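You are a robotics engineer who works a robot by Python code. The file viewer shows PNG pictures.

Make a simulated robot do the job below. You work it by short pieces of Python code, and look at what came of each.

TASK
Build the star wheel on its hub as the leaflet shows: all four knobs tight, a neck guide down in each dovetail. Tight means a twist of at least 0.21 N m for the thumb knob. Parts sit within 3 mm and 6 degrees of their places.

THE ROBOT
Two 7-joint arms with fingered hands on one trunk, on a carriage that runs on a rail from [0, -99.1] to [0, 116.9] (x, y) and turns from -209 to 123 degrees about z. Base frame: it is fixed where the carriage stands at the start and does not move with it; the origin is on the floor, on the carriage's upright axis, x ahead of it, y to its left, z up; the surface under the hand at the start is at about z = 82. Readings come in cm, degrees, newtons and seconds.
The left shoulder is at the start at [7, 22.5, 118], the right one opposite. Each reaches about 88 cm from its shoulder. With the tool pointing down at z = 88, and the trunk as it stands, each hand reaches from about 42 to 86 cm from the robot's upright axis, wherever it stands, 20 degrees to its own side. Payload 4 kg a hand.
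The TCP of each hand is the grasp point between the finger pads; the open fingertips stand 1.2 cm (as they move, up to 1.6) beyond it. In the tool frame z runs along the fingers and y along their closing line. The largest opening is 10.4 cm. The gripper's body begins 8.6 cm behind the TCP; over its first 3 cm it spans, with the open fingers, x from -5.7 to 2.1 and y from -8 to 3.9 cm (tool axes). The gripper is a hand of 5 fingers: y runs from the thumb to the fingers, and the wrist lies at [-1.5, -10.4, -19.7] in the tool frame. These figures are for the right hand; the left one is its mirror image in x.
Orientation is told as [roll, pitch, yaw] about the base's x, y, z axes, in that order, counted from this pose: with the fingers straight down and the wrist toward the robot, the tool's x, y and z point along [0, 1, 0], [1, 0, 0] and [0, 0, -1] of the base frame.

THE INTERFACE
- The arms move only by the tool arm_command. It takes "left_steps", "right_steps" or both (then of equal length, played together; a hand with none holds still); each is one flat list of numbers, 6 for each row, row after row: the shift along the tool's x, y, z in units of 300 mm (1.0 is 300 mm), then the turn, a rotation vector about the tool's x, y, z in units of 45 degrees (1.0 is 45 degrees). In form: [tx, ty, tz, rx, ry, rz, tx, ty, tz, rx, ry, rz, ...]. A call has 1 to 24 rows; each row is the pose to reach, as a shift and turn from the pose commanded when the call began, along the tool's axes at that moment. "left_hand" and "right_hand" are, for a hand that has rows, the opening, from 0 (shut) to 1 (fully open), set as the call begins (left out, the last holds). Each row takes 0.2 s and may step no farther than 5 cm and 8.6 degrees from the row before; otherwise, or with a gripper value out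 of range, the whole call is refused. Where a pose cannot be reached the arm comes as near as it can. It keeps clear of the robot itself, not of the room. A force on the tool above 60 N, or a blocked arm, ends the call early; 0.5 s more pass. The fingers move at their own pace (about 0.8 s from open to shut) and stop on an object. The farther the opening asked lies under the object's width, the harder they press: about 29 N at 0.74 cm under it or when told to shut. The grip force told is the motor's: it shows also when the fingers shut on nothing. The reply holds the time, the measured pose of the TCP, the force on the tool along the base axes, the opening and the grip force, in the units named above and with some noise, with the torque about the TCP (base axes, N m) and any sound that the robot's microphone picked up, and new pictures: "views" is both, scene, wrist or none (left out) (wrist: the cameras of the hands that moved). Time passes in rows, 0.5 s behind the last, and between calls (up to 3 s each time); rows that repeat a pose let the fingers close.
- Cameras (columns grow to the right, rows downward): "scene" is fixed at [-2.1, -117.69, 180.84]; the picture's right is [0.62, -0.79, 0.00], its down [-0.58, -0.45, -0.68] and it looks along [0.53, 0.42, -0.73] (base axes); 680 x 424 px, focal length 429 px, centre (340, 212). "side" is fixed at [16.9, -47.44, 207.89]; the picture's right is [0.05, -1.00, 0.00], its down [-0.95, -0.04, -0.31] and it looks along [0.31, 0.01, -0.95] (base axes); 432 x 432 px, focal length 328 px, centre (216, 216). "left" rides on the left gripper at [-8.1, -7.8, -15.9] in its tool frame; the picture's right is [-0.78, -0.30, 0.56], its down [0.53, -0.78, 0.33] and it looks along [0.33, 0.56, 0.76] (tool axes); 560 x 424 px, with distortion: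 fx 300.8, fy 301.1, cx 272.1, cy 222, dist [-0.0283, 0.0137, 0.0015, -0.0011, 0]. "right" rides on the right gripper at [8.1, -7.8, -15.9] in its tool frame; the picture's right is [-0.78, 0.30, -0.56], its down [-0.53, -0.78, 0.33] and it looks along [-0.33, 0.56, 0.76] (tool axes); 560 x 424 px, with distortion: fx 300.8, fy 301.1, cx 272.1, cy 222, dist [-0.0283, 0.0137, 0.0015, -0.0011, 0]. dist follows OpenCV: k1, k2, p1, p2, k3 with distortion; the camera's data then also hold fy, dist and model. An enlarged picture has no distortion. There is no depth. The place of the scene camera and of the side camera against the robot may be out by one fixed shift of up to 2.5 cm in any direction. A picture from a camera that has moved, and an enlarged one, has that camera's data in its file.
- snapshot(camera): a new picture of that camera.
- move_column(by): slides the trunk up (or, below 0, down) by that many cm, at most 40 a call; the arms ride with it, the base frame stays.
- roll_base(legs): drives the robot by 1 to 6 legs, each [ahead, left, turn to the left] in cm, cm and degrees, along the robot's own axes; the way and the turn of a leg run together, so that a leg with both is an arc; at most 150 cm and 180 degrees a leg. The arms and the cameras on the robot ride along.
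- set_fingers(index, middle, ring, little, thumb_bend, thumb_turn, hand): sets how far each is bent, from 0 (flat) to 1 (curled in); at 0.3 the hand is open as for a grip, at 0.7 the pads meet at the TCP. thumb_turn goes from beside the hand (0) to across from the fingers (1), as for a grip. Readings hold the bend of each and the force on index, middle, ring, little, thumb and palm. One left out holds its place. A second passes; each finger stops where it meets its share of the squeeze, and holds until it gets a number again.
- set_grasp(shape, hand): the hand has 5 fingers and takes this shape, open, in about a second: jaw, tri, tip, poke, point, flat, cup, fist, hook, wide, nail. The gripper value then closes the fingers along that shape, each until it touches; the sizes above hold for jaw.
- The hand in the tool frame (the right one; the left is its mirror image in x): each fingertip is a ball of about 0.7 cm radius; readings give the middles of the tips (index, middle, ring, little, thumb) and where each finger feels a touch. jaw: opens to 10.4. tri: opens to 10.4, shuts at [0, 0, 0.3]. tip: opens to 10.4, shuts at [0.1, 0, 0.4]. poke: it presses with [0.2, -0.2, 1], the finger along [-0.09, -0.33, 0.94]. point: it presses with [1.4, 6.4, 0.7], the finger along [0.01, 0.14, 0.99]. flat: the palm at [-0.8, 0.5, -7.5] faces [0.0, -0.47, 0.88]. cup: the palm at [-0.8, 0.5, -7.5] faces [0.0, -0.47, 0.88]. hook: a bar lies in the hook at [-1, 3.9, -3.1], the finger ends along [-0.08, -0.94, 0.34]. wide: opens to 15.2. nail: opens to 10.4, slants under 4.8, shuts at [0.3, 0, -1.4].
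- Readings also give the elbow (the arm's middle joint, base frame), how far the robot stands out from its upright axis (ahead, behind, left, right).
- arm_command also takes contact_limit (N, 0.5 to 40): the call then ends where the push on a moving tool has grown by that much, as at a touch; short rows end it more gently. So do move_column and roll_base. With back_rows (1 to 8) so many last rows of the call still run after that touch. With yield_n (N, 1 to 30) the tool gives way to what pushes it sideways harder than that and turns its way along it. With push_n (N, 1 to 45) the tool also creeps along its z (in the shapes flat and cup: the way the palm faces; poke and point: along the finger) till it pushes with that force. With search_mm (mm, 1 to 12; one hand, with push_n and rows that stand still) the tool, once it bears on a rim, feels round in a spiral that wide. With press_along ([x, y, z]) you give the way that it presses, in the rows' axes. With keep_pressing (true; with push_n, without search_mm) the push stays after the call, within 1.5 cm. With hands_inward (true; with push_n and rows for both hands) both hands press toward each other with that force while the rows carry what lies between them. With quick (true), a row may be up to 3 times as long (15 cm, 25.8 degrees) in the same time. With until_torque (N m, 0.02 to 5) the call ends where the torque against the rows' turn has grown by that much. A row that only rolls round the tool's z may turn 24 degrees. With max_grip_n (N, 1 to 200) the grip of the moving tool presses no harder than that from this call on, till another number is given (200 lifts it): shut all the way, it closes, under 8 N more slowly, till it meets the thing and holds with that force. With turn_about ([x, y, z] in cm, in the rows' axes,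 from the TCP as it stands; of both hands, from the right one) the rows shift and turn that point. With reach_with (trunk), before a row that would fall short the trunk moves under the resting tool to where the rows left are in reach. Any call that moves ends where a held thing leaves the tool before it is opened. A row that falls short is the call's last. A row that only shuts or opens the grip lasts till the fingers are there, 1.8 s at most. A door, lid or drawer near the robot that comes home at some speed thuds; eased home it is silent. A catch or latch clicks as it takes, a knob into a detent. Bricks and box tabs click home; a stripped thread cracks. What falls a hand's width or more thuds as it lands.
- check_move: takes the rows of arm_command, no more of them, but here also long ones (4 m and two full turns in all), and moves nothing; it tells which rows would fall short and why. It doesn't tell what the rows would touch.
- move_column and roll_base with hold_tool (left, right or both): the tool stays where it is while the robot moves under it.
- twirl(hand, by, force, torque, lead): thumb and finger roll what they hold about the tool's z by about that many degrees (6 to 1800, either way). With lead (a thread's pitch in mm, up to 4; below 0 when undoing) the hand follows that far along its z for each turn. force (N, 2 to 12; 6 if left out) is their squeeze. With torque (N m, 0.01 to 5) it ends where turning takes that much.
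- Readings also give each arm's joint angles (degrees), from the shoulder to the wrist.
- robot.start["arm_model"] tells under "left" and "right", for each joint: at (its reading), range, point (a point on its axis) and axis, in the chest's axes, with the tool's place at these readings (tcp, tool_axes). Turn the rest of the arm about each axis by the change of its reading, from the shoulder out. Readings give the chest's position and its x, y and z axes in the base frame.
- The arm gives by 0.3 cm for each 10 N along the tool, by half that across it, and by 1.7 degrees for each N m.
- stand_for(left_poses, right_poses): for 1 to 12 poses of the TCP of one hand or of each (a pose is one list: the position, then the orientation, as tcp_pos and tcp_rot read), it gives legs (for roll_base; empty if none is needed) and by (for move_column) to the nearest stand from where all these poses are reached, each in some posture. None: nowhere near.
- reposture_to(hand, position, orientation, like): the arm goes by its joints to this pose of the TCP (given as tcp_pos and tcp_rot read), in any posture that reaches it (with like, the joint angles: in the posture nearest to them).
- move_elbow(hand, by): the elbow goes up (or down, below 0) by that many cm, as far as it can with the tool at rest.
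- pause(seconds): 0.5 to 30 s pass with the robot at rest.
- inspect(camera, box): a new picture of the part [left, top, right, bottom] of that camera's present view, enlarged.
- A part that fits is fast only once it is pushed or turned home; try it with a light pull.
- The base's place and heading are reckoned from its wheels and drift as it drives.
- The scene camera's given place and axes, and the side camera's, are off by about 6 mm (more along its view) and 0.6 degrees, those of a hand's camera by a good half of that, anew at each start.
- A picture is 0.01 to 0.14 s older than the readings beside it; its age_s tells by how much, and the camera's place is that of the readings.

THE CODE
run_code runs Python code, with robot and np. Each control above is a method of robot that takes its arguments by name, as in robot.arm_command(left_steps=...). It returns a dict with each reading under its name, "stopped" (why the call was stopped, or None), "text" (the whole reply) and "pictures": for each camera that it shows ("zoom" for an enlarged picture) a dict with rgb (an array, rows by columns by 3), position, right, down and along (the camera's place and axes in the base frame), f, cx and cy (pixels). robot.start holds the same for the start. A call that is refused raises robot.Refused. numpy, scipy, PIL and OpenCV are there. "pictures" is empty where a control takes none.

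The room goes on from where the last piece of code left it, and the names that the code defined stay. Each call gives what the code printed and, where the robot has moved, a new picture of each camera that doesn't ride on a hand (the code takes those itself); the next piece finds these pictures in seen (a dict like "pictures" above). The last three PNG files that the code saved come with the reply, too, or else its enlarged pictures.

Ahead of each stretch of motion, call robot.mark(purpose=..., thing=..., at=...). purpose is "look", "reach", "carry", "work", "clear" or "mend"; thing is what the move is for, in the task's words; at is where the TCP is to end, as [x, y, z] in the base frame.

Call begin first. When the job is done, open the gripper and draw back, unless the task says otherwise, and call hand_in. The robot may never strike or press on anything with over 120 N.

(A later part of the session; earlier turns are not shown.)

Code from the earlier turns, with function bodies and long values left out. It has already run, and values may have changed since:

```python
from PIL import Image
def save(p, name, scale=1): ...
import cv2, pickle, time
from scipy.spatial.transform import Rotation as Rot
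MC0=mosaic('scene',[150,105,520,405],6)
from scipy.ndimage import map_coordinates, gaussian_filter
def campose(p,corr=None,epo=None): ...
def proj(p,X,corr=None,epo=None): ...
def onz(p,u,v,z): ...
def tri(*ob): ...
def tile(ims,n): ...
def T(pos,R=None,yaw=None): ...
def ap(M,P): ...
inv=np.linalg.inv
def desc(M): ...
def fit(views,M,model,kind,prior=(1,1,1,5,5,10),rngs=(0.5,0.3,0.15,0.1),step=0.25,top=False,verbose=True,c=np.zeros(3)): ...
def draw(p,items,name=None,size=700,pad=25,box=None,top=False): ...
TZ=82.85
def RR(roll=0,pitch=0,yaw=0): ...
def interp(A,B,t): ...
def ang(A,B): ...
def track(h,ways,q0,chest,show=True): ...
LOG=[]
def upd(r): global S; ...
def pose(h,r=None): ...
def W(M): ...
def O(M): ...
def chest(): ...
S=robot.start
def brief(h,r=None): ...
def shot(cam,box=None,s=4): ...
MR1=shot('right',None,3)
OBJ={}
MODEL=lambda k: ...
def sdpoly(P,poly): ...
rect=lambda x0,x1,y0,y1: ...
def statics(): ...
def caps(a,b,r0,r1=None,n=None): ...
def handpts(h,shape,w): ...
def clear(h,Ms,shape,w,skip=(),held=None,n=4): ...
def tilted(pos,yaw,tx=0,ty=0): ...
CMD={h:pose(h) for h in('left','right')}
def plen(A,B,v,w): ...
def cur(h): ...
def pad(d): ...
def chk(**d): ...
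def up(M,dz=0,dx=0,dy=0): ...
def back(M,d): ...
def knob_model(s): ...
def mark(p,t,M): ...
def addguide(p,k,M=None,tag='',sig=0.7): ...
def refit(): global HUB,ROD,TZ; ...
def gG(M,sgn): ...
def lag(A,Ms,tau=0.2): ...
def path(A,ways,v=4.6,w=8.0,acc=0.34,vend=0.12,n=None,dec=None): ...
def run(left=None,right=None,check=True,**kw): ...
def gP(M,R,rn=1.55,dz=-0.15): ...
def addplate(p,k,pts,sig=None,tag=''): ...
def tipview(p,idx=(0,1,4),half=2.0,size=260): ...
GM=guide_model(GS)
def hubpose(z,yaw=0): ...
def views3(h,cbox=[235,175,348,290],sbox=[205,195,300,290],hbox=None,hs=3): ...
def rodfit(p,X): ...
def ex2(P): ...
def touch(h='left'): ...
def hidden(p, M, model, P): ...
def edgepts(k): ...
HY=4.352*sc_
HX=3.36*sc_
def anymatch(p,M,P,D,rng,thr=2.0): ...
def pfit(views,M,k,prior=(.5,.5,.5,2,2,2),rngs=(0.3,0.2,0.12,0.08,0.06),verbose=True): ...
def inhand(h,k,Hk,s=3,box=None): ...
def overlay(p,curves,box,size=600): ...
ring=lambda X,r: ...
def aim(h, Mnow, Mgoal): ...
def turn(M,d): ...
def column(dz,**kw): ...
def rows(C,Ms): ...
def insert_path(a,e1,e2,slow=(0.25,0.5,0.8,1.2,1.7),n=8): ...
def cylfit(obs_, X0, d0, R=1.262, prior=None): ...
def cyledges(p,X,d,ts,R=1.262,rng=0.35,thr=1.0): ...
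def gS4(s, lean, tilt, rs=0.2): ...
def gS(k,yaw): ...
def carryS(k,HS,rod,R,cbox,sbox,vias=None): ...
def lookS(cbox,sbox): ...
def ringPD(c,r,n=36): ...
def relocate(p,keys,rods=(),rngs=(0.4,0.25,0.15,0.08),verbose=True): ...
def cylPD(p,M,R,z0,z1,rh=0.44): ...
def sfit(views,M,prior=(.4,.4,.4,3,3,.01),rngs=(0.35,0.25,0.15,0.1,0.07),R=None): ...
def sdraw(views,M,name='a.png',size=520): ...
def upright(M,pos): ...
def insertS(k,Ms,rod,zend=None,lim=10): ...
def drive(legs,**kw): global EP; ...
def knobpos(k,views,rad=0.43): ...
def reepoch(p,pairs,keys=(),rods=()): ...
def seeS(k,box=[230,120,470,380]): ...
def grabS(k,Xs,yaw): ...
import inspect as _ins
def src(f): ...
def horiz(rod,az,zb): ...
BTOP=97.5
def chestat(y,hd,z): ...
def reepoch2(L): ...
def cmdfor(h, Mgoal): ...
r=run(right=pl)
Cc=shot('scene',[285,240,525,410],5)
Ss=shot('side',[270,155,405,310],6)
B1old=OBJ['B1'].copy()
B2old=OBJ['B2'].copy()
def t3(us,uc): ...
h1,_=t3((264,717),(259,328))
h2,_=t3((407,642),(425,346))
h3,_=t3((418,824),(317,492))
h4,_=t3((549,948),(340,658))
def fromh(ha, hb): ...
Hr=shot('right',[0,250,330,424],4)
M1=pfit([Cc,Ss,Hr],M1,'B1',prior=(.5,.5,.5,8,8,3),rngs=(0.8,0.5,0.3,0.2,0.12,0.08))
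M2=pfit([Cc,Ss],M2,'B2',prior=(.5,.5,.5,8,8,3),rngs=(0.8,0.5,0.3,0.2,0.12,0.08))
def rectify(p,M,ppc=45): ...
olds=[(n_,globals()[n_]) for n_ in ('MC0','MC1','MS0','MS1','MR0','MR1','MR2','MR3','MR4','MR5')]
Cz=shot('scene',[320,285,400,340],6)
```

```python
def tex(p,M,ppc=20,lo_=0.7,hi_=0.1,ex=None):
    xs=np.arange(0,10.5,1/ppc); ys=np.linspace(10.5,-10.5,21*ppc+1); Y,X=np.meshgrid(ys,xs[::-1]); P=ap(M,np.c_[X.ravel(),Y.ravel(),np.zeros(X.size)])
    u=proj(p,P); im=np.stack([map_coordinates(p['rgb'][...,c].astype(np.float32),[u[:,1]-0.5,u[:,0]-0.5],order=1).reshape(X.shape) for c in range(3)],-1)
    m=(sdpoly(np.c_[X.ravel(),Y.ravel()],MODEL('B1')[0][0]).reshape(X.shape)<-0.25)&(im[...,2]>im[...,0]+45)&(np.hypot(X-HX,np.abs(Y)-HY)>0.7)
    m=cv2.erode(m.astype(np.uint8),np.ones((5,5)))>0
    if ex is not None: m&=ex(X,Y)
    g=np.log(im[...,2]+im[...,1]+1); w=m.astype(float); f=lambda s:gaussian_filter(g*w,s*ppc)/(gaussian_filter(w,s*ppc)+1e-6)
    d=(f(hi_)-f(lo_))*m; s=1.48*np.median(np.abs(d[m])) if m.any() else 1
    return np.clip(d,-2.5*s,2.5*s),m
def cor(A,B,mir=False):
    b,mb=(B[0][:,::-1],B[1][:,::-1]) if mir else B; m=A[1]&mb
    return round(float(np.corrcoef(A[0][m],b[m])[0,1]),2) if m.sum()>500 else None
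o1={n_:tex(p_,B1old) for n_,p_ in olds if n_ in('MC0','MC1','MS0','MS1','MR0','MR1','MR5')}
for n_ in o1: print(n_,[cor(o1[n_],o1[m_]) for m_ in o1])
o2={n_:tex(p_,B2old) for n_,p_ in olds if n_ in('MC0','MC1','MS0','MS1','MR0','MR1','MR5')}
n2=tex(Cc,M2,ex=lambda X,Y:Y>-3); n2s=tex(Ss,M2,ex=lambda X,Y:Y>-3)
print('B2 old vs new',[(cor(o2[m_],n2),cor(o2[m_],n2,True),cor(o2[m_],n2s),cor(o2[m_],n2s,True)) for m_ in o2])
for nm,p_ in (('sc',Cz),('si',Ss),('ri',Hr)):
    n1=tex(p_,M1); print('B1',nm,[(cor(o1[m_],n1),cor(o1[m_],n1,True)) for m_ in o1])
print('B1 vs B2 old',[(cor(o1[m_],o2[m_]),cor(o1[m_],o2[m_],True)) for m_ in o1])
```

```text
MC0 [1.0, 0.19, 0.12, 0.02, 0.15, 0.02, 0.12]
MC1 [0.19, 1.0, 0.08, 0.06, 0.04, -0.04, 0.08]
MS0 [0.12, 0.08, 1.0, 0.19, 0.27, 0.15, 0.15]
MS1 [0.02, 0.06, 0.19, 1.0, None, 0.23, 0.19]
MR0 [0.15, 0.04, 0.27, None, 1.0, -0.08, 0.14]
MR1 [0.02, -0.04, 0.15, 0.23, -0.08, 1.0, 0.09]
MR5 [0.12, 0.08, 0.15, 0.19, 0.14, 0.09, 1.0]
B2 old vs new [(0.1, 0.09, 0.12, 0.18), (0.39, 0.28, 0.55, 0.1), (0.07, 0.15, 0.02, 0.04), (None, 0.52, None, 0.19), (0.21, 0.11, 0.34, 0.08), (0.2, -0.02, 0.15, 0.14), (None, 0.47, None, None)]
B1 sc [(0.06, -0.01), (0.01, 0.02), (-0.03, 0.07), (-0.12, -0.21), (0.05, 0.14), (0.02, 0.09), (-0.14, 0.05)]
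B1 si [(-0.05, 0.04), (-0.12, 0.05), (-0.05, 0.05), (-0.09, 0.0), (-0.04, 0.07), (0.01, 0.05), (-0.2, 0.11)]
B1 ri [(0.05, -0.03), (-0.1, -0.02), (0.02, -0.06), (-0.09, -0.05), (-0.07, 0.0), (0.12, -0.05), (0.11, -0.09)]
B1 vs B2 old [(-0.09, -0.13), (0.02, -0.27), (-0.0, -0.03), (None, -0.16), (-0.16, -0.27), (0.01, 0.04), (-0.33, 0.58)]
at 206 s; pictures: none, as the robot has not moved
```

```python
OBJ['B1']=pfit([Cc,Ss],M1,'B1',prior=(.3,.3,.3,3,3,2)); OBJ['B2']=M2; M1=OBJ['B1']
G2n=T([*onz(Ss,220/1.2,332/1.2,TZ+2.27)[:2],TZ],yaw=115)
OBJ['G2']=fit([Cc,Ss],G2n,GM,'orange',prior=(1,1,.05,.5,.5,10),rngs=(0.8,0.5,0.3,0.15,0.1))
for k in ('G1','G3','G5','G6','G7'): print(k,desc(OBJ[k])); fit([Cc,Ss] if k!='G7' else [Ss],OBJ[k],GM,'orange',prior=(1,1,.05,.5,.5,10))
def topz(M,xy): n=M[:3,2]; return M[2,3]-((np.array(xy)-M[:2,3])@n[:2])/n[2]
for q_ in ([1.53,0],[1.0,0],[0.3,0],[10.3,0.85],[10.3,-0.85],[10.9,0.85],[10.9,-0.85],[11.6,0.85],[11.6,-0.85],[10.6,2.6],[10.6,-2.6]):
    X=ap(M1,[*q_,0]); print(q_,X.round(2),'B2 top',round(topz(M2,X[:2]),2))
# rail ends
for us,uc in (((294,487),(441,197)),):
    print(t3(us,uc))
for sg,yw in ((1,-151),(1,209)):
    g=M1@T([5.92,0,-0.1],RR(0,0,0)); a=cur('right')
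    ways=[turn(T(a[:3,3]*(1-t_)+up(g,10)[:3,3]*t_,a[:3,:3]),yw*t_) for t_ in (0.33,0.66,1)]+[g]
    print(yw); track('right',[O(x) for x in ways],S['right_joint angles'],chest())
print(robot.check_move(right_steps=rows(CMD['right'],[O(turn(T(a[:3,3]*(1-t_)+up(g,10)[:3,3]*t_,a[:3,:3]),-151*t_)) for t_ in np.linspace(0.1,1,10)]+[O(g)]))['text'])
print(robot.check_move(right_steps=rows(CMD['right'],[O(turn(T(a[:3,3]*(1-t_)+up(g,10)[:3,3]*t_,a[:3,:3]),209*t_)) for t_ in np.linspace(0.1,1,10)]+[O(g)]))['text'])
```

```text
[  49.17  -83.02   84.48    4.09   -1.92 -151.17] [('sc', 504, 0.11), ('si', 524, 0.14)] holes [[48.32, -88.49, 84.91], [44.08, -80.82, 84.28]]
[ 66.04 -79.35  82.14  -0.58  -0.31 113.8 ] [('sc', 107, 0.14), ('si', 98, 0.17)]
G1 [ 65.51 -70.91  82.14  -0.     0.   -19.85]
[ 65.36 -70.87  82.5   -0.83   0.56 -19.7 ] [('sc', 8, 0.29), ('si', 140, 0.18)]
G3 [ 78.83 -89.97  82.16   0.     0.   -14.24]
[ 78.8  -89.97  82.2    0.1    0.44 -14.24] [('sc', 45, 0.15), ('si', 99, 0.18)]
G5 [  71.14 -114.47   82.19   -0.      0.    137.98]
[  71.15 -114.47   82.19   -0.3     0.19  138.01] [('sc', 84, 0.13), ('si', 109, 0.19)]
G6 [  46.66 -108.38   82.17    0.      0.    136.94]
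[  46.65 -108.38   82.17    0.24   -0.21  136.84] [('sc', 89, 0.13), ('si', 78, 0.18)]
G7 [ 33.79 -77.3   82.17   0.     0.     2.59]
[ 33.81 -77.31  82.17  -0.54  -0.28   2.69] [('si', 102, 0.16)]
[1.53, 0] [ 47.83 -83.76  84.53] B2 top 83.38
[1.0, 0] [ 48.3  -83.5   84.51] B2 top 83.35
[0.3, 0] [ 48.91 -83.17  84.49] B2 top 83.32
[10.3, 0.85] [ 40.56 -88.73  84.89] B2 top 83.9
[10.3, -0.85] [ 39.74 -87.25  84.77] B2 top 83.72
[10.9, 0.85] [ 40.04 -89.02  84.91] B2 top 83.93
[10.9, -0.85] [ 39.22 -87.53  84.79] B2 top 83.75
[11.6, 0.85] [ 39.43 -89.36  84.93] B2 top 83.96
[11.6, -0.85] [ 38.61 -87.87  84.81] B2 top 83.79
[10.6, 2.6] [ 41.15 -90.4   85.02] B2 top 84.09
[10.6, -2.6] [ 38.64 -85.86  84.65] B2 top 83.56
(array([ 57.267, -83.262,  83.503]), array([0.006, 0.006]))
-151
[ 49.96 -83.04  99.14   0.    -0.1  -49.93] [ 45.  25. -58.  98.  13. -98.  80.] err 0.0 elbow [ 16. -94. 113.]
[ 47.07 -84.48  96.9    0.    -0.1  -99.76] [  78.   20. -105.   83.   60. -101.  147.] err 0.0 elbow [ 25. -94. 128.]
[  44.1   -85.96   94.58    0.     -0.1  -151.1 ] [  95.    4. -147.   63.  124.  -82.  172.] err 0.6 elbow [ 30. -87. 136.]
[  44.1   -85.96   84.58    4.09   -1.92 -151.1 ] [  75.    0. -139.   43.  110.  -86.  172.] err 0.8 elbow [ 30. -84. 125.]
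209
[ 49.96 -83.04  99.14   0.    -0.1   68.87] [ 52.  32. -53.  74.  88. -75. -61.] err 0.0 elbow [ 16. -98. 118.]
[ 47.07 -84.48  96.9    0.    -0.1  137.84] [  74.   19.  -93.   46.  113.  -98. -131.] err 0.0 elbow [ 25. -93. 126.]
[  44.1   -85.96   94.58    0.     -0.1  -151.1 ] [  79.   17. -110.   68.   90. -101. -172.] err 1.5 elbow [ 26. -93. 128.]
[  44.1   -85.96   84.58    4.09   -1.92 -151.1 ] [  74.    9. -125.   52.   93.  -89. -172.] err 4.9 elbow [ 28. -88. 125.]
right hand would fall short: row 10, 11 (row 10: joint 3, 7 at its end (1 is at the shoulder); short by 0.3 cm and 3.0 degrees; another posture of the arm reaches the last pose; with reach_with the robot looks for a place from which the rows are in reach)
right fingertips at the last pose, as now bent (base frame): [[42.6, -88.0, 84.4], [43.4, -85.5, 84.2], [43.7, -83.0, 89.9], [43.2, -81.9, 90.5], [44.9, -85.7, 84.3]]
right hand would fall short: row 10, 11 (row 10: joint 7 at its end (1 is at the shoulder); short by 0.7 cm and 12.0 degrees; another posture of the arm reaches the last pose; with reach_with the robot looks for a place from which the rows are in reach)
right fingertips at the last pose, as now bent (base frame): [[42.6, -88.0, 84.4], [43.4, -85.5, 84.2], [43.7, -83.0, 89.9], [43.2, -81.9, 90.5], [44.9, -85.7, 84.3]]
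at 206 s; pictures: scene, side
```

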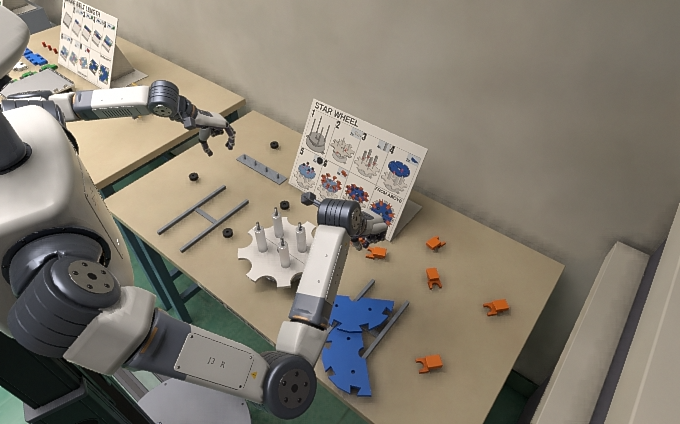

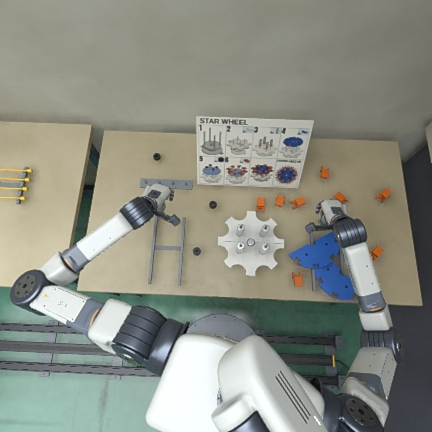

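```python
def gR(M,dz,x=5.5): return M@T([x,0,dz],RR(0,0,180))
g=gR(M1,0.15); D1=T([58.3,-88.8,84.48],yaw=180); hv=gR(M1,2.6)
a=cur('right'); pl=path(a,[(gR(M1,8),0.5),hv],v=4,acc=0.25,dec=0.2)
print(len(pl),clear('right',lag(a,pl),'tri',10.4),clear('right',[g],'tri',10.4,n=6))
track('right',[O(x) for x in (hv,g,gR(D1,0),gR(D1,17),gR(hubpose(101.2,180),0),gR(hubpose(BTOP,180),0))],S['right_joint angles'],chest())
print(clear('right',[gR(hubpose(BTOP,180),-0.1,5.7)],'tri',9.2,n=6))
mark('mend','blue half',g)
r=run(right=pl,rw=1.0); touch('right')
Hr=shot('right',[0,100,400,424],3)
Mh=pfit([Hr],M1,'B1',prior=(.5,.5,.15,.5,.5,2))
Image.fromarray(draw(Hr,[(Mh,MODEL('B1'))],None,1100,top=True,box=[0,0,1200,972])).save('a.png')
print(desc(M1), ap(inv(W(pose('right')))@Mh,[[0.07,1.53,0],[0.07,-1.53,0],[1.53,0,0],[10.4,0,0]]))
```

```text
9 [(1.75, 'B1', 21, [-1.0, 5.9, 0.4]), (2.65, 'rails', 21, [0.7, 5.9, 0.4]), (2.71, 'B2', 21, [-0.0, -5.9, 0.2]), (3.94, 'table', 21, [0.7, 5.9, 0.4])] [(-0.02, 'B1', 0, [-1.0, 5.7, -0.3]), (0.14, 'B2', 0, [-0.0, -5.9, 0.2]), (0.14, 'rails', 0, [0.7, 5.9, 0.4]), (1.38, 'table', 0, [0.7, 5.9, 0.4]), (9.05, 'G7', 0, [0.3, -5.3, -2.2]), (13.28, 'hub', 0, [0.7, 5.9, 0.4])]
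[ 44.46 -85.54  87.26  -4.09   1.92  28.9 ] [ 28.  39. -48.  91.  52. -50. -17.] err 0.0 elbow [  5. -98. 112.]
[ 44.47 -85.74  84.81  -4.09   1.92  28.9 ] [ 28.  38. -49.  87.  52. -47. -19.] err 0.0 elbow [  5. -97. 111.]
[ 52.92 -88.87  84.48   0.     0.     0.07] [ 32.  26. -43.  71.  34. -47.   8.] err 0.0 elbow [ 11. -93. 109.]
[ 52.92 -88.87 101.48   0.     0.     0.07] [ 43.  34. -43.  92.  41. -68.  17.] err 0.0 elbow [ 12. -98. 115.]
[ 41.58 -59.03 101.2    0.     0.    -0.02] [ 44.  15. -73. 117.  15. -94.  61.] err 0.0 elbow [ 18. -88. 111.]
[ 41.58 -59.03  97.5    0.     0.    -0.02] [ 43.  16. -77. 114.  13. -88.  63.] err 0.0 elbow [ 18. -89. 111.]
[(1.05, 'rodNR', 0, [-4.2, 2.2, -3.8]), (2.56, 'S2', 0, [-1.0, 5.3, 0.4]), (2.8, 'S3', 0, [0.7, 5.3, 0.4]), (3.05, 'rodNL', 0, [0.8, 4.6, -2.6]), (3.13, 'S1', 0, [-1.0, 5.3, 0.4]), (3.32, 'S4', 0, [0.7, 5.3, 0.4])]
right t 208.1 stop None pos [44.6, -85.57, 87.39] [-4.2, 1.8, 29.0] F [0.4, -0.5, 0.6] Tq [0.01, 0.03, -0.04] w 9.63 g 0.0
   bend [0.32, 0.3, 0.95, 0.96, 0.35, 0.98] ff [0.0, 0.0, 0.0, 0.0, 0.0, 0.1] q [26.5, 37.5, -44.8, 90.3, 51.4, -51.4, -18.9] elb [5.21, -96.76, 110.73]
   tips [[0.85, 5.42, 0.42], [-0.84, 5.9, 0.36], [-2.44, -0.67, -5.56], [-3.68, -0.81, -6.2], [-0.03, -5.91, 0.1]]
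   off target [ 0.14 -0.03  0.13] 0.2
   >> ["right joints allow a turn about the tool's z of: [130.0, -160.0]"]
   []
[  49.01  -82.99   84.43    3.91   -2.1  -151.13] [('ri', 386, 0.07)] holes [[48.17, -88.46, 84.85], [43.92, -80.79, 84.25]]
[  49.17  -83.02   84.48    4.09   -1.92 -151.17] [[-1.32   5.189  2.798]
 [ 1.74   5.191  2.782]
 [ 0.211  3.73   2.782]
 [ 0.217 -5.14   2.735]]
at 214 s; pictures: scene, side, a.png
```

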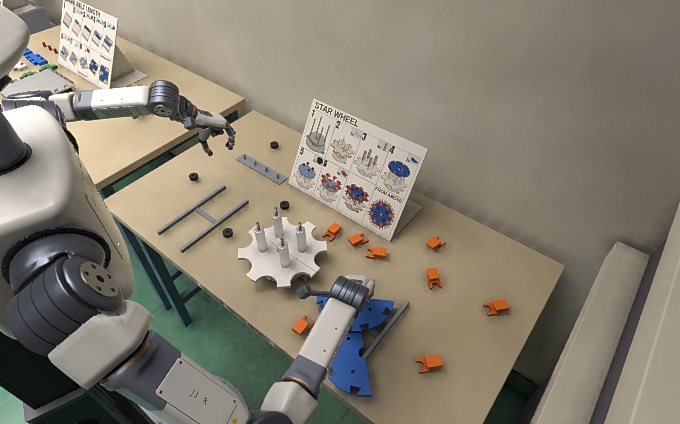

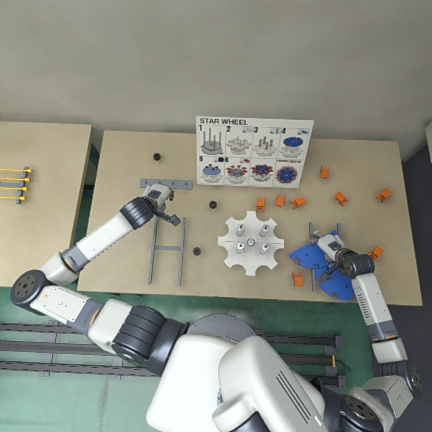

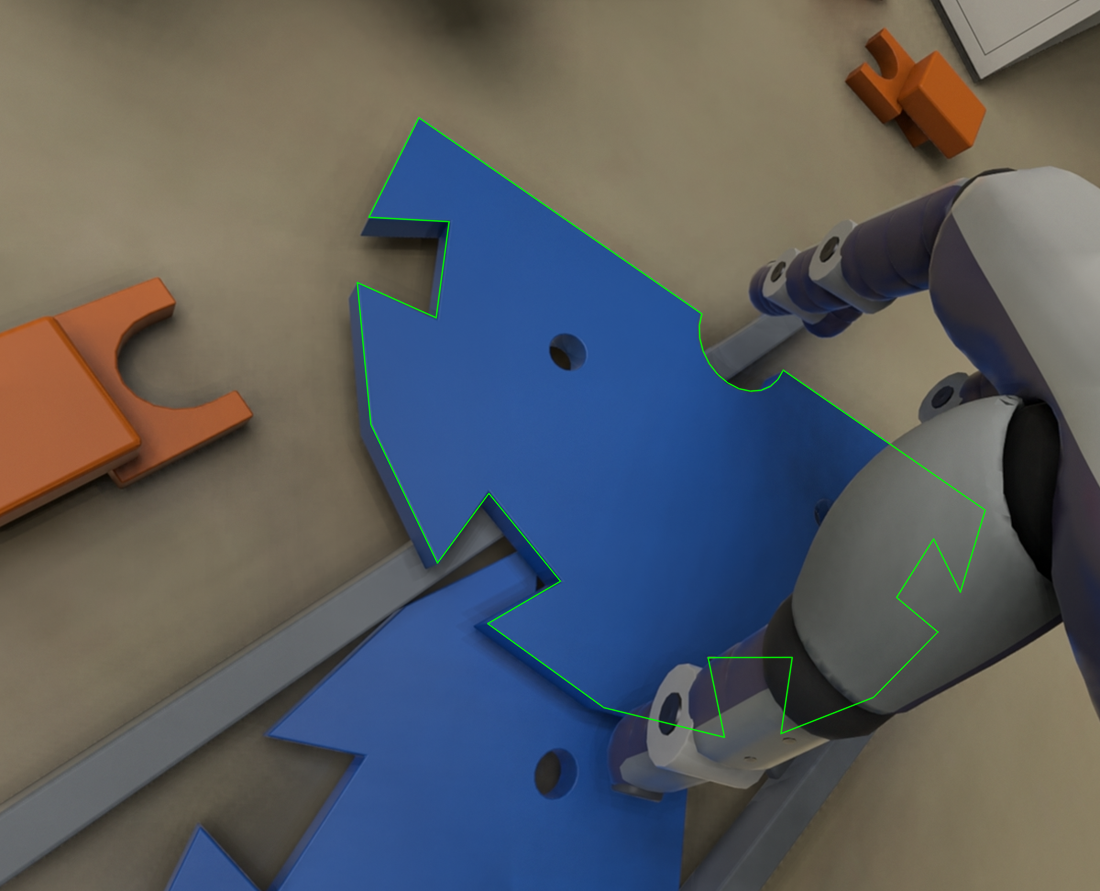

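```python
r_=robot.snapshot(camera='right'); print(r_['text'][:1500]); print(r_.keys())
Hr2=shot('right',[0,100,400,424],3)
d_=np.abs(Hr2['rgb'].astype(int)-Hr['rgb'].astype(int)).max(2); save(np.clip(d_*4,0,255).astype(np.uint8),'a.png',0.8)
Ss=shot('side',[280,200,380,300],6); Cc=shot('scene',[290,260,420,400],6); save(Ss,'b.png',1.5); save(Cc,'c.png')
```

```text
taken
dict_keys(['stopped', 'text', 'taken', 'pictures'])
at 226 s; pictures: a.png, b.png, c.png
```

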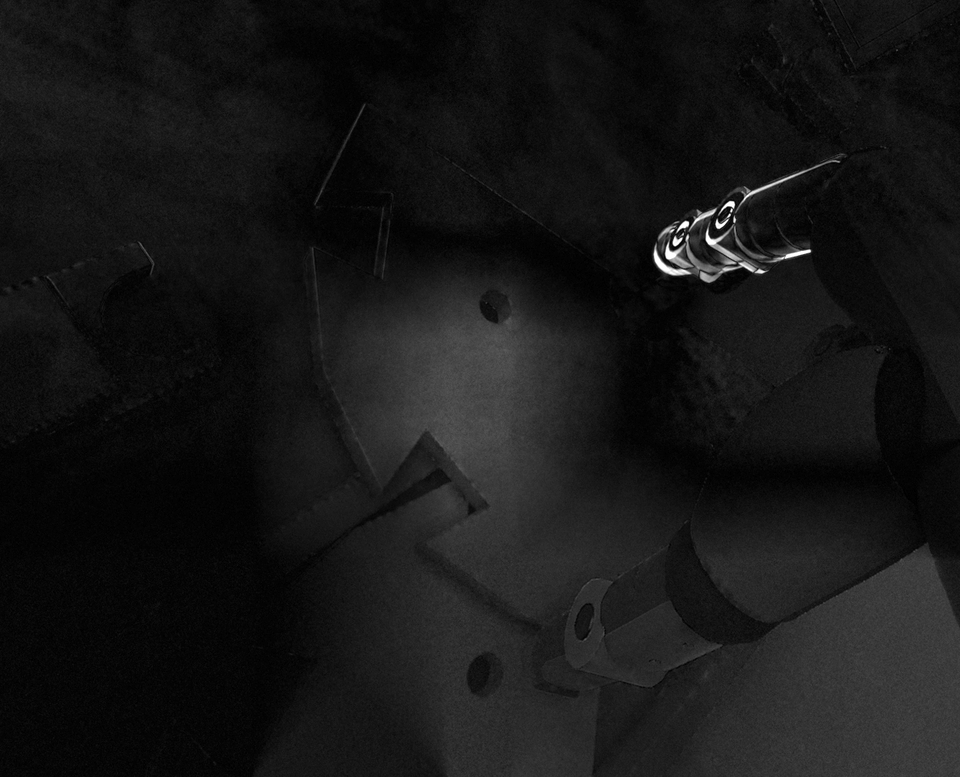

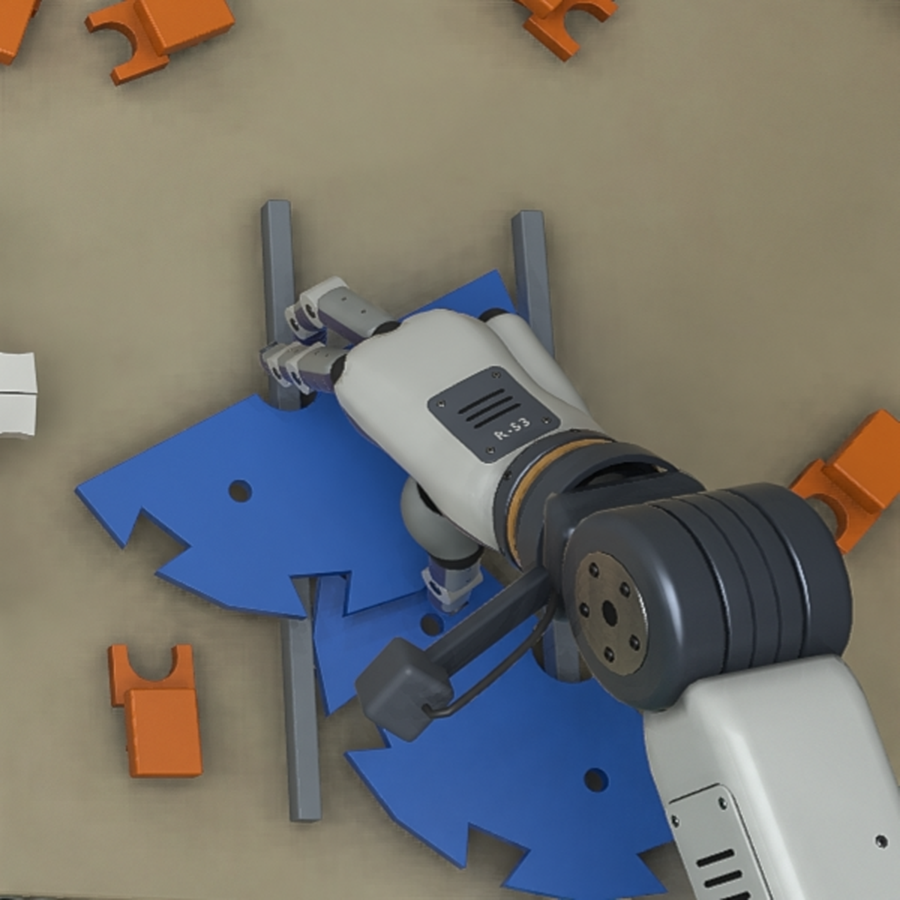

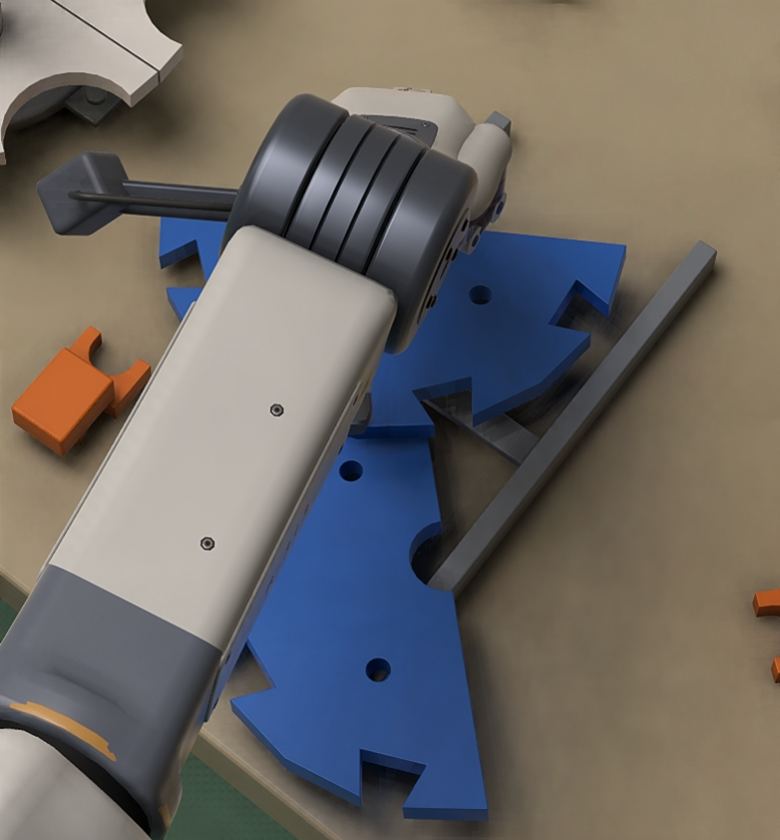

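```python
ims=[]
for i_ in range(4):
    p_=robot.inspect(camera='right',box=[230,150,350,270])['pictures']['zoom']; ims.append(cv2.resize(p_['rgb'],(420,420)))
r=upd(robot.pause(seconds=0.5)); brief('right')
Image.fromarray(tile(ims,4)).save('a.png')
```

```text
right t 230.7 stop None pos [44.61, -85.56, 87.42] [-4.2, 1.7, 28.9] F [-0.4, -0.8, 0.0] Tq [0.01, 0.01, 0.0] w 9.63 g 0.0
   bend [0.31, 0.3, 0.95, 0.96, 0.35, 0.97] ff [0.0, 0.0, 0.1, 0.0, 0.0, 0.1] q [26.5, 37.5, -44.8, 90.3, 51.4, -51.4, -18.9] elb [4.85, -96.82, 110.79]
   tips [[0.88, 5.67, 0.29], [-0.84, 5.9, 0.36], [-2.44, -0.67, -5.56], [-3.68, -0.81, -6.2], [-0.03, -5.91, 0.1]]
at 231 s; pictures: scene, side, a.png
```

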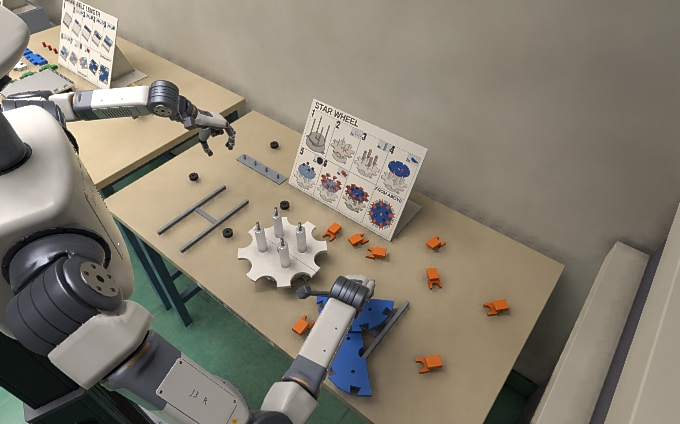

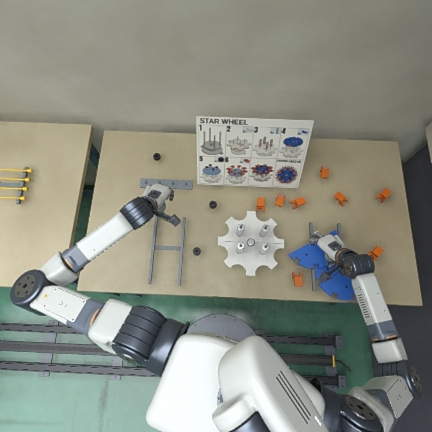

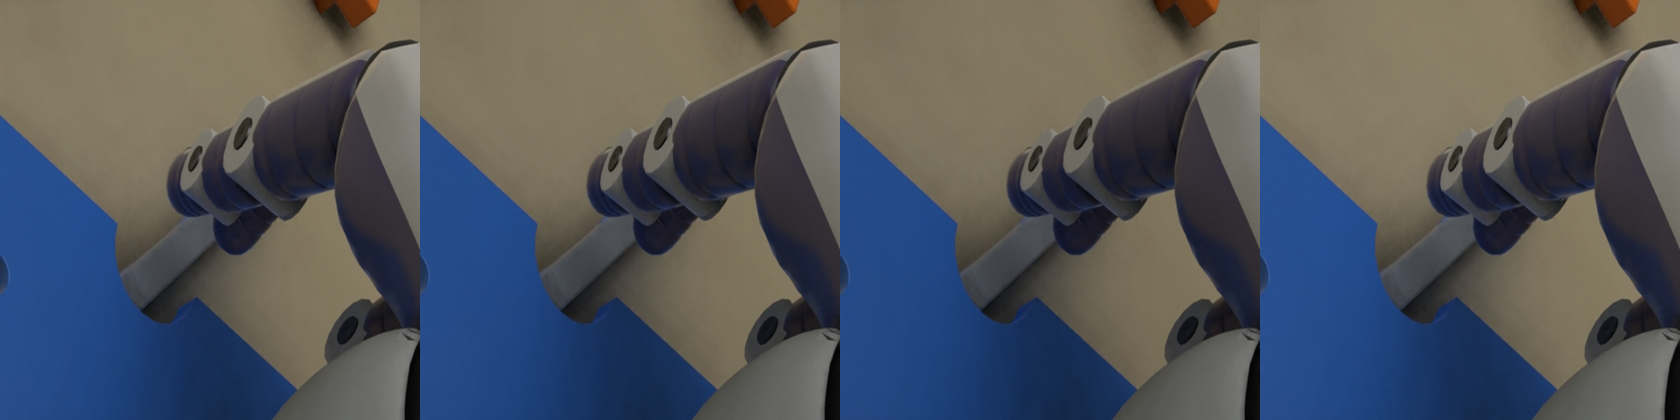

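```python
Mh=T(Mh[:3,3]+[0,0,0.04],M1[:3,:3]); 
g=cmdfor('right',gR(Mh,0.05,5.3))
print(ap(inv(gR(Mh,0.05,5.3))@Mh,[[0.07,1.53,0],[0.07,-1.53,0],[10.4,0,0]]))
a=cur('right'); pl=[interp(a,back(g,1.6),0.6),back(g,1.6),back(g,1.1),back(g,0.7),back(g,0.4),back(g,0.2),g]
r=run(right=pl,rw=1.0,contact_limit=2.5); touch('right')
Hr=shot('right',[0,100,400,424],3); Mh2=pfit([Hr],Mh,'B1',prior=(.3,.3,.15,.5,.5,2))
print(ap(inv(W(pose('right')))@Mh2,[[0.07,1.53,0],[0.07,-1.53,0],[1.53,0,0],[10.4,0,0]]))
save(shot('right',[170,160,350,370],5),'a.png')
```

```text
[[-1.53  5.23  0.05]
 [ 1.53  5.23  0.05]
 [-0.   -5.1   0.05]]
right t 235.2 stop None pos [44.67, -85.63, 84.67] [-4.2, 1.7, 28.9] F [-0.4, -0.2, 1.2] Tq [0.05, -0.08, -0.01] w 9.62 g 0.0
   bend [0.31, 0.3, 0.95, 0.96, 0.35, 0.97] ff [0.0, 0.8, 0.0, 0.0, 0.4, 0.0] q [25.6, 36.0, -45.6, 86.3, 51.3, -48.2, -21.2] elb [4.92, -96.15, 110.02]
   tips [[0.88, 5.67, 0.29], [-0.84, 5.9, 0.36], [-2.44, -0.67, -5.56], [-3.68, -0.81, -6.2], [-0.02, -6.04, 0.09]]
   off target [ 0.26 -0.02  0.06] 0.25
   >> ["right joints allow a turn about the tool's z of: [120.0, -150.0]"]
   ['right_touch: [-, [-0.36, 6.07, 1.12], -, -, [-0.17, -5.27, -0.04]]']
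[  49.16  -83.08   84.43    4.06   -1.84 -151.08] [('ri', 382, 0.11)] holes [[48.32, -88.55, 84.85], [44.07, -80.89, 84.23]]
[[-1.578  5.164  0.093]
 [ 1.482  5.16   0.086]
 [-0.05   3.702  0.086]
 [-0.064 -5.168  0.065]]
at 245 s; pictures: scene, side, a.png
```

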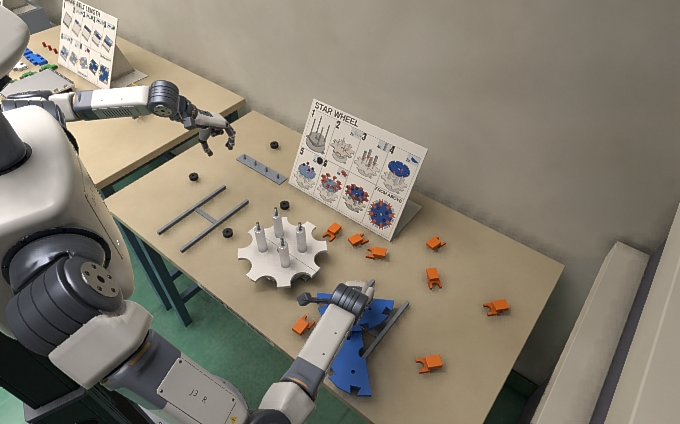

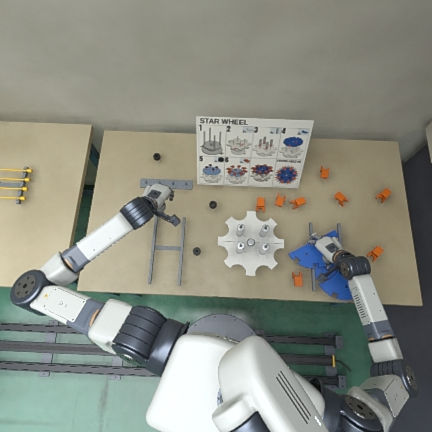

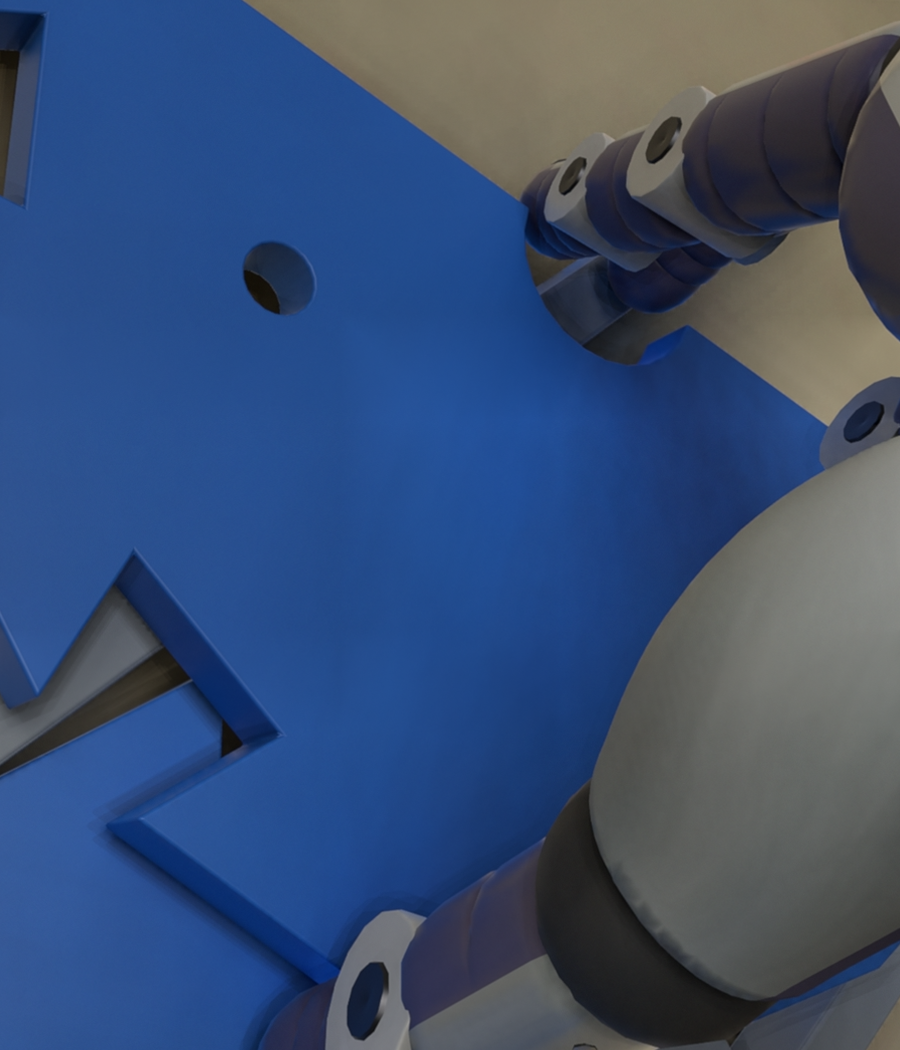

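```python
a=cur('right'); piv=T([0,5.9,1.0])
g=a@piv@T([0,0,0],Rot.from_euler('x',-1.1,degrees=True).as_matrix())@inv(piv)
print(ap(inv(a)@g,[0,-6,0.1]))
assert ap(inv(a)@g,[0,-6,0.1])[2]>0.2
r=run(right=[g,g],check=False,quiet=True); print(r['right_contact_force'],r['right_finger forces'])
r=run(right=[g]*4,rw=0,max_grip_n=9,check=False); touch('right')
Hr=shot('right',[60,140,360,400],4); Mh2=pfit([Hr],Mh2,'B1',prior=(.4,.4,.2,2,2,2))
HB=inv(W(pose('right')))@Mh2; print(ap(HB,[[0.07,1.53,0],[0.07,-1.53,0],[1.53,0,0],[10.4,0,0]]))
save(Hr,'a.png')
```

```text
[-0.    -6.015  0.329]
   >> ["right joints allow a turn about the tool's z of: [120.0, -150.0]"]
[-0.1, 0.8, 1.7] [0.0, 1.9, 0.0, 0.1, 0.4, 0.0]
right t 249.6 stop None pos [44.55, -85.64, 84.53] [-4.2, 0.7, 29.0] F [1.1, 0.5, 3.0] Tq [-0.02, 0.0, 0.01] w 9.26 g 5.9
   bend [0.33, 0.39, 0.95, 0.96, 0.33, 0.97] ff [0.3, 3.4, 0.1, 0.0, 2.8, 0.1] q [25.0, 36.3, -45.3, 86.4, 52.0, -47.0, -21.9] elb [4.74, -96.08, 110.07]
   tips [[0.81, 5.45, 0.29], [-0.83, 4.83, 0.38], [-2.44, -0.67, -5.56], [-3.68, -0.81, -6.2], [-0.03, -5.73, 0.26]]
   off target [ 0.06 -0.    0.01] 0.09
   >> ["right joints allow a turn about the tool's z of: [120.0, -150.0]"]
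   ['right_touch: [[1.4, 5.03, 0.12], [-0.85, 4.47, 0.67], -, -, [-0.04, -5.2, 0.21]]']
[  49.21  -82.98   84.6     4.54   -1.73 -151.72] [('ri', 243, 0.19)] holes [[48.3, -88.44, 85.05], [44.14, -80.74, 84.36]]
[[-1.589  5.335 -0.146]
 [ 1.471  5.365 -0.128]
 [-0.044  3.89  -0.165]
 [ 0.046 -4.977 -0.332]]
at 250 s; pictures: scene, side, a.png
```

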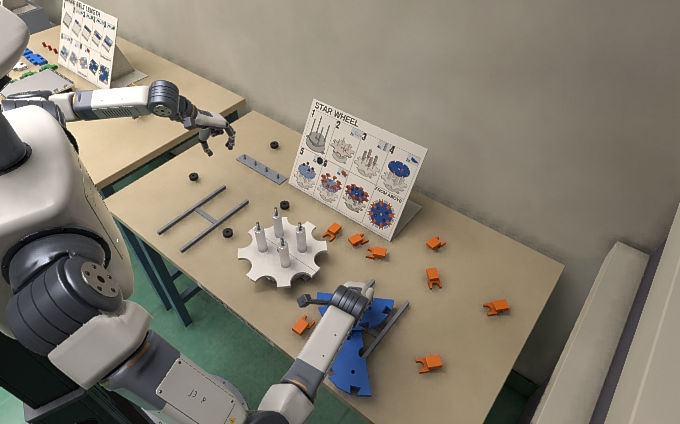

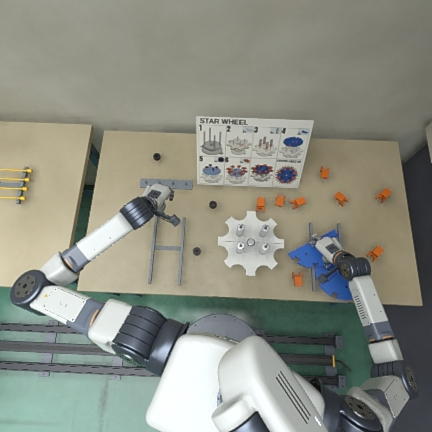

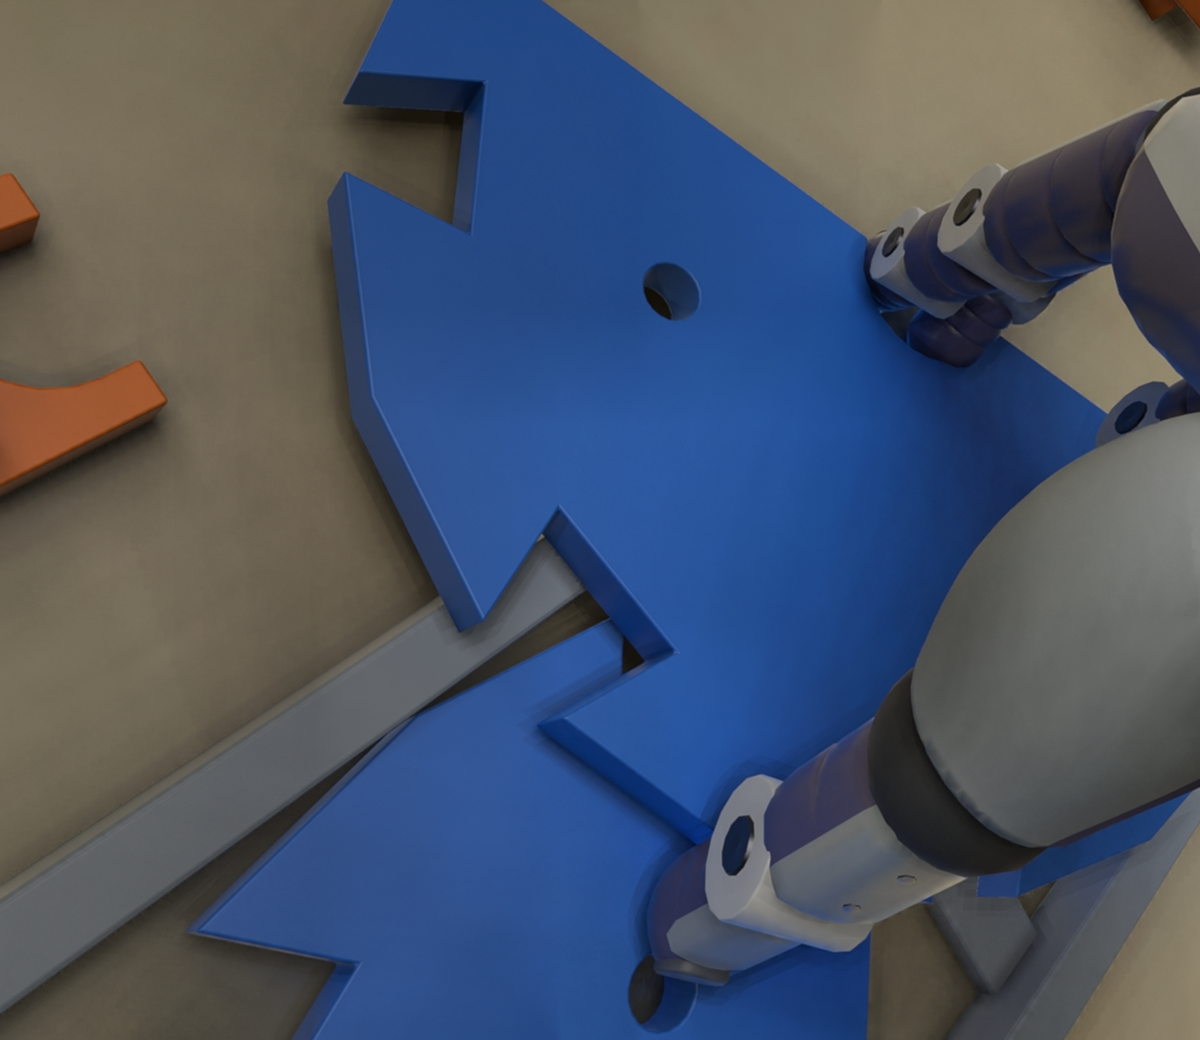

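```python
a=cur('right')
r=run(right=[up(a,0.1),up(a,0.2),up(a,0.3),up(a,0.35),up(a,0.35)],rw=0,max_grip_n=12,check=False); touch('right')
Hr=shot('right',[60,140,360,400],4); Mh2=pfit([Hr],W(pose('right'))@HB,'B1',prior=(.4,.4,.2,2,2,2))
HB=inv(W(pose('right')))@Mh2; print(ap(HB,[[0.07,1.53,0],[0.07,-1.53,0],[1.53,0,0],[10.4,0,0]]))
save(Hr,'a.png')
```

```text
right t 251.1 stop None pos [44.58, -85.66, 84.8] [-4.1, 0.8, 29.0] F [0.6, -0.3, -1.9] Tq [-0.02, 0.02, 0.01] w 9.2 g 12.0
   bend [0.34, 0.38, 1.0, 1.0, 0.34, 0.98] ff [3.6, 8.5, 0.1, 0.0, 10.6, 0.0] q [25.1, 36.4, -45.3, 86.7, 52.0, -47.3, -21.7] elb [4.68, -96.33, 110.03]
   tips [[0.88, 5.1, 0.53], [-0.8, 4.88, 0.36], [-2.49, -0.5, -6.51], [-3.75, -0.63, -6.89], [-0.02, -5.22, 0.29]]
   off target [ 0.09 -0.02 -0.07] 0.06
   >> ["right joints allow a turn about the tool's z of: [120.0, -150.0]"]
   ['right_touch: [[1.13, 4.83, 0.22], [-0.98, 4.51, 0.46], -, -, [0.07, -4.68, -0.08]]']
[  49.41  -82.86   84.59    6.51   -4.08 -151.57] [('ri', 305, 0.09)] holes [[48.55, -88.29, 85.33], [44.33, -80.65, 84.34]]
[[-1.525  5.575  0.063]
 [ 1.532  5.582  0.19 ]
 [ 0.01   4.121  0.042]
 [ 0.052 -4.734 -0.47 ]]
at 251 s; pictures: scene, side, a.png
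```

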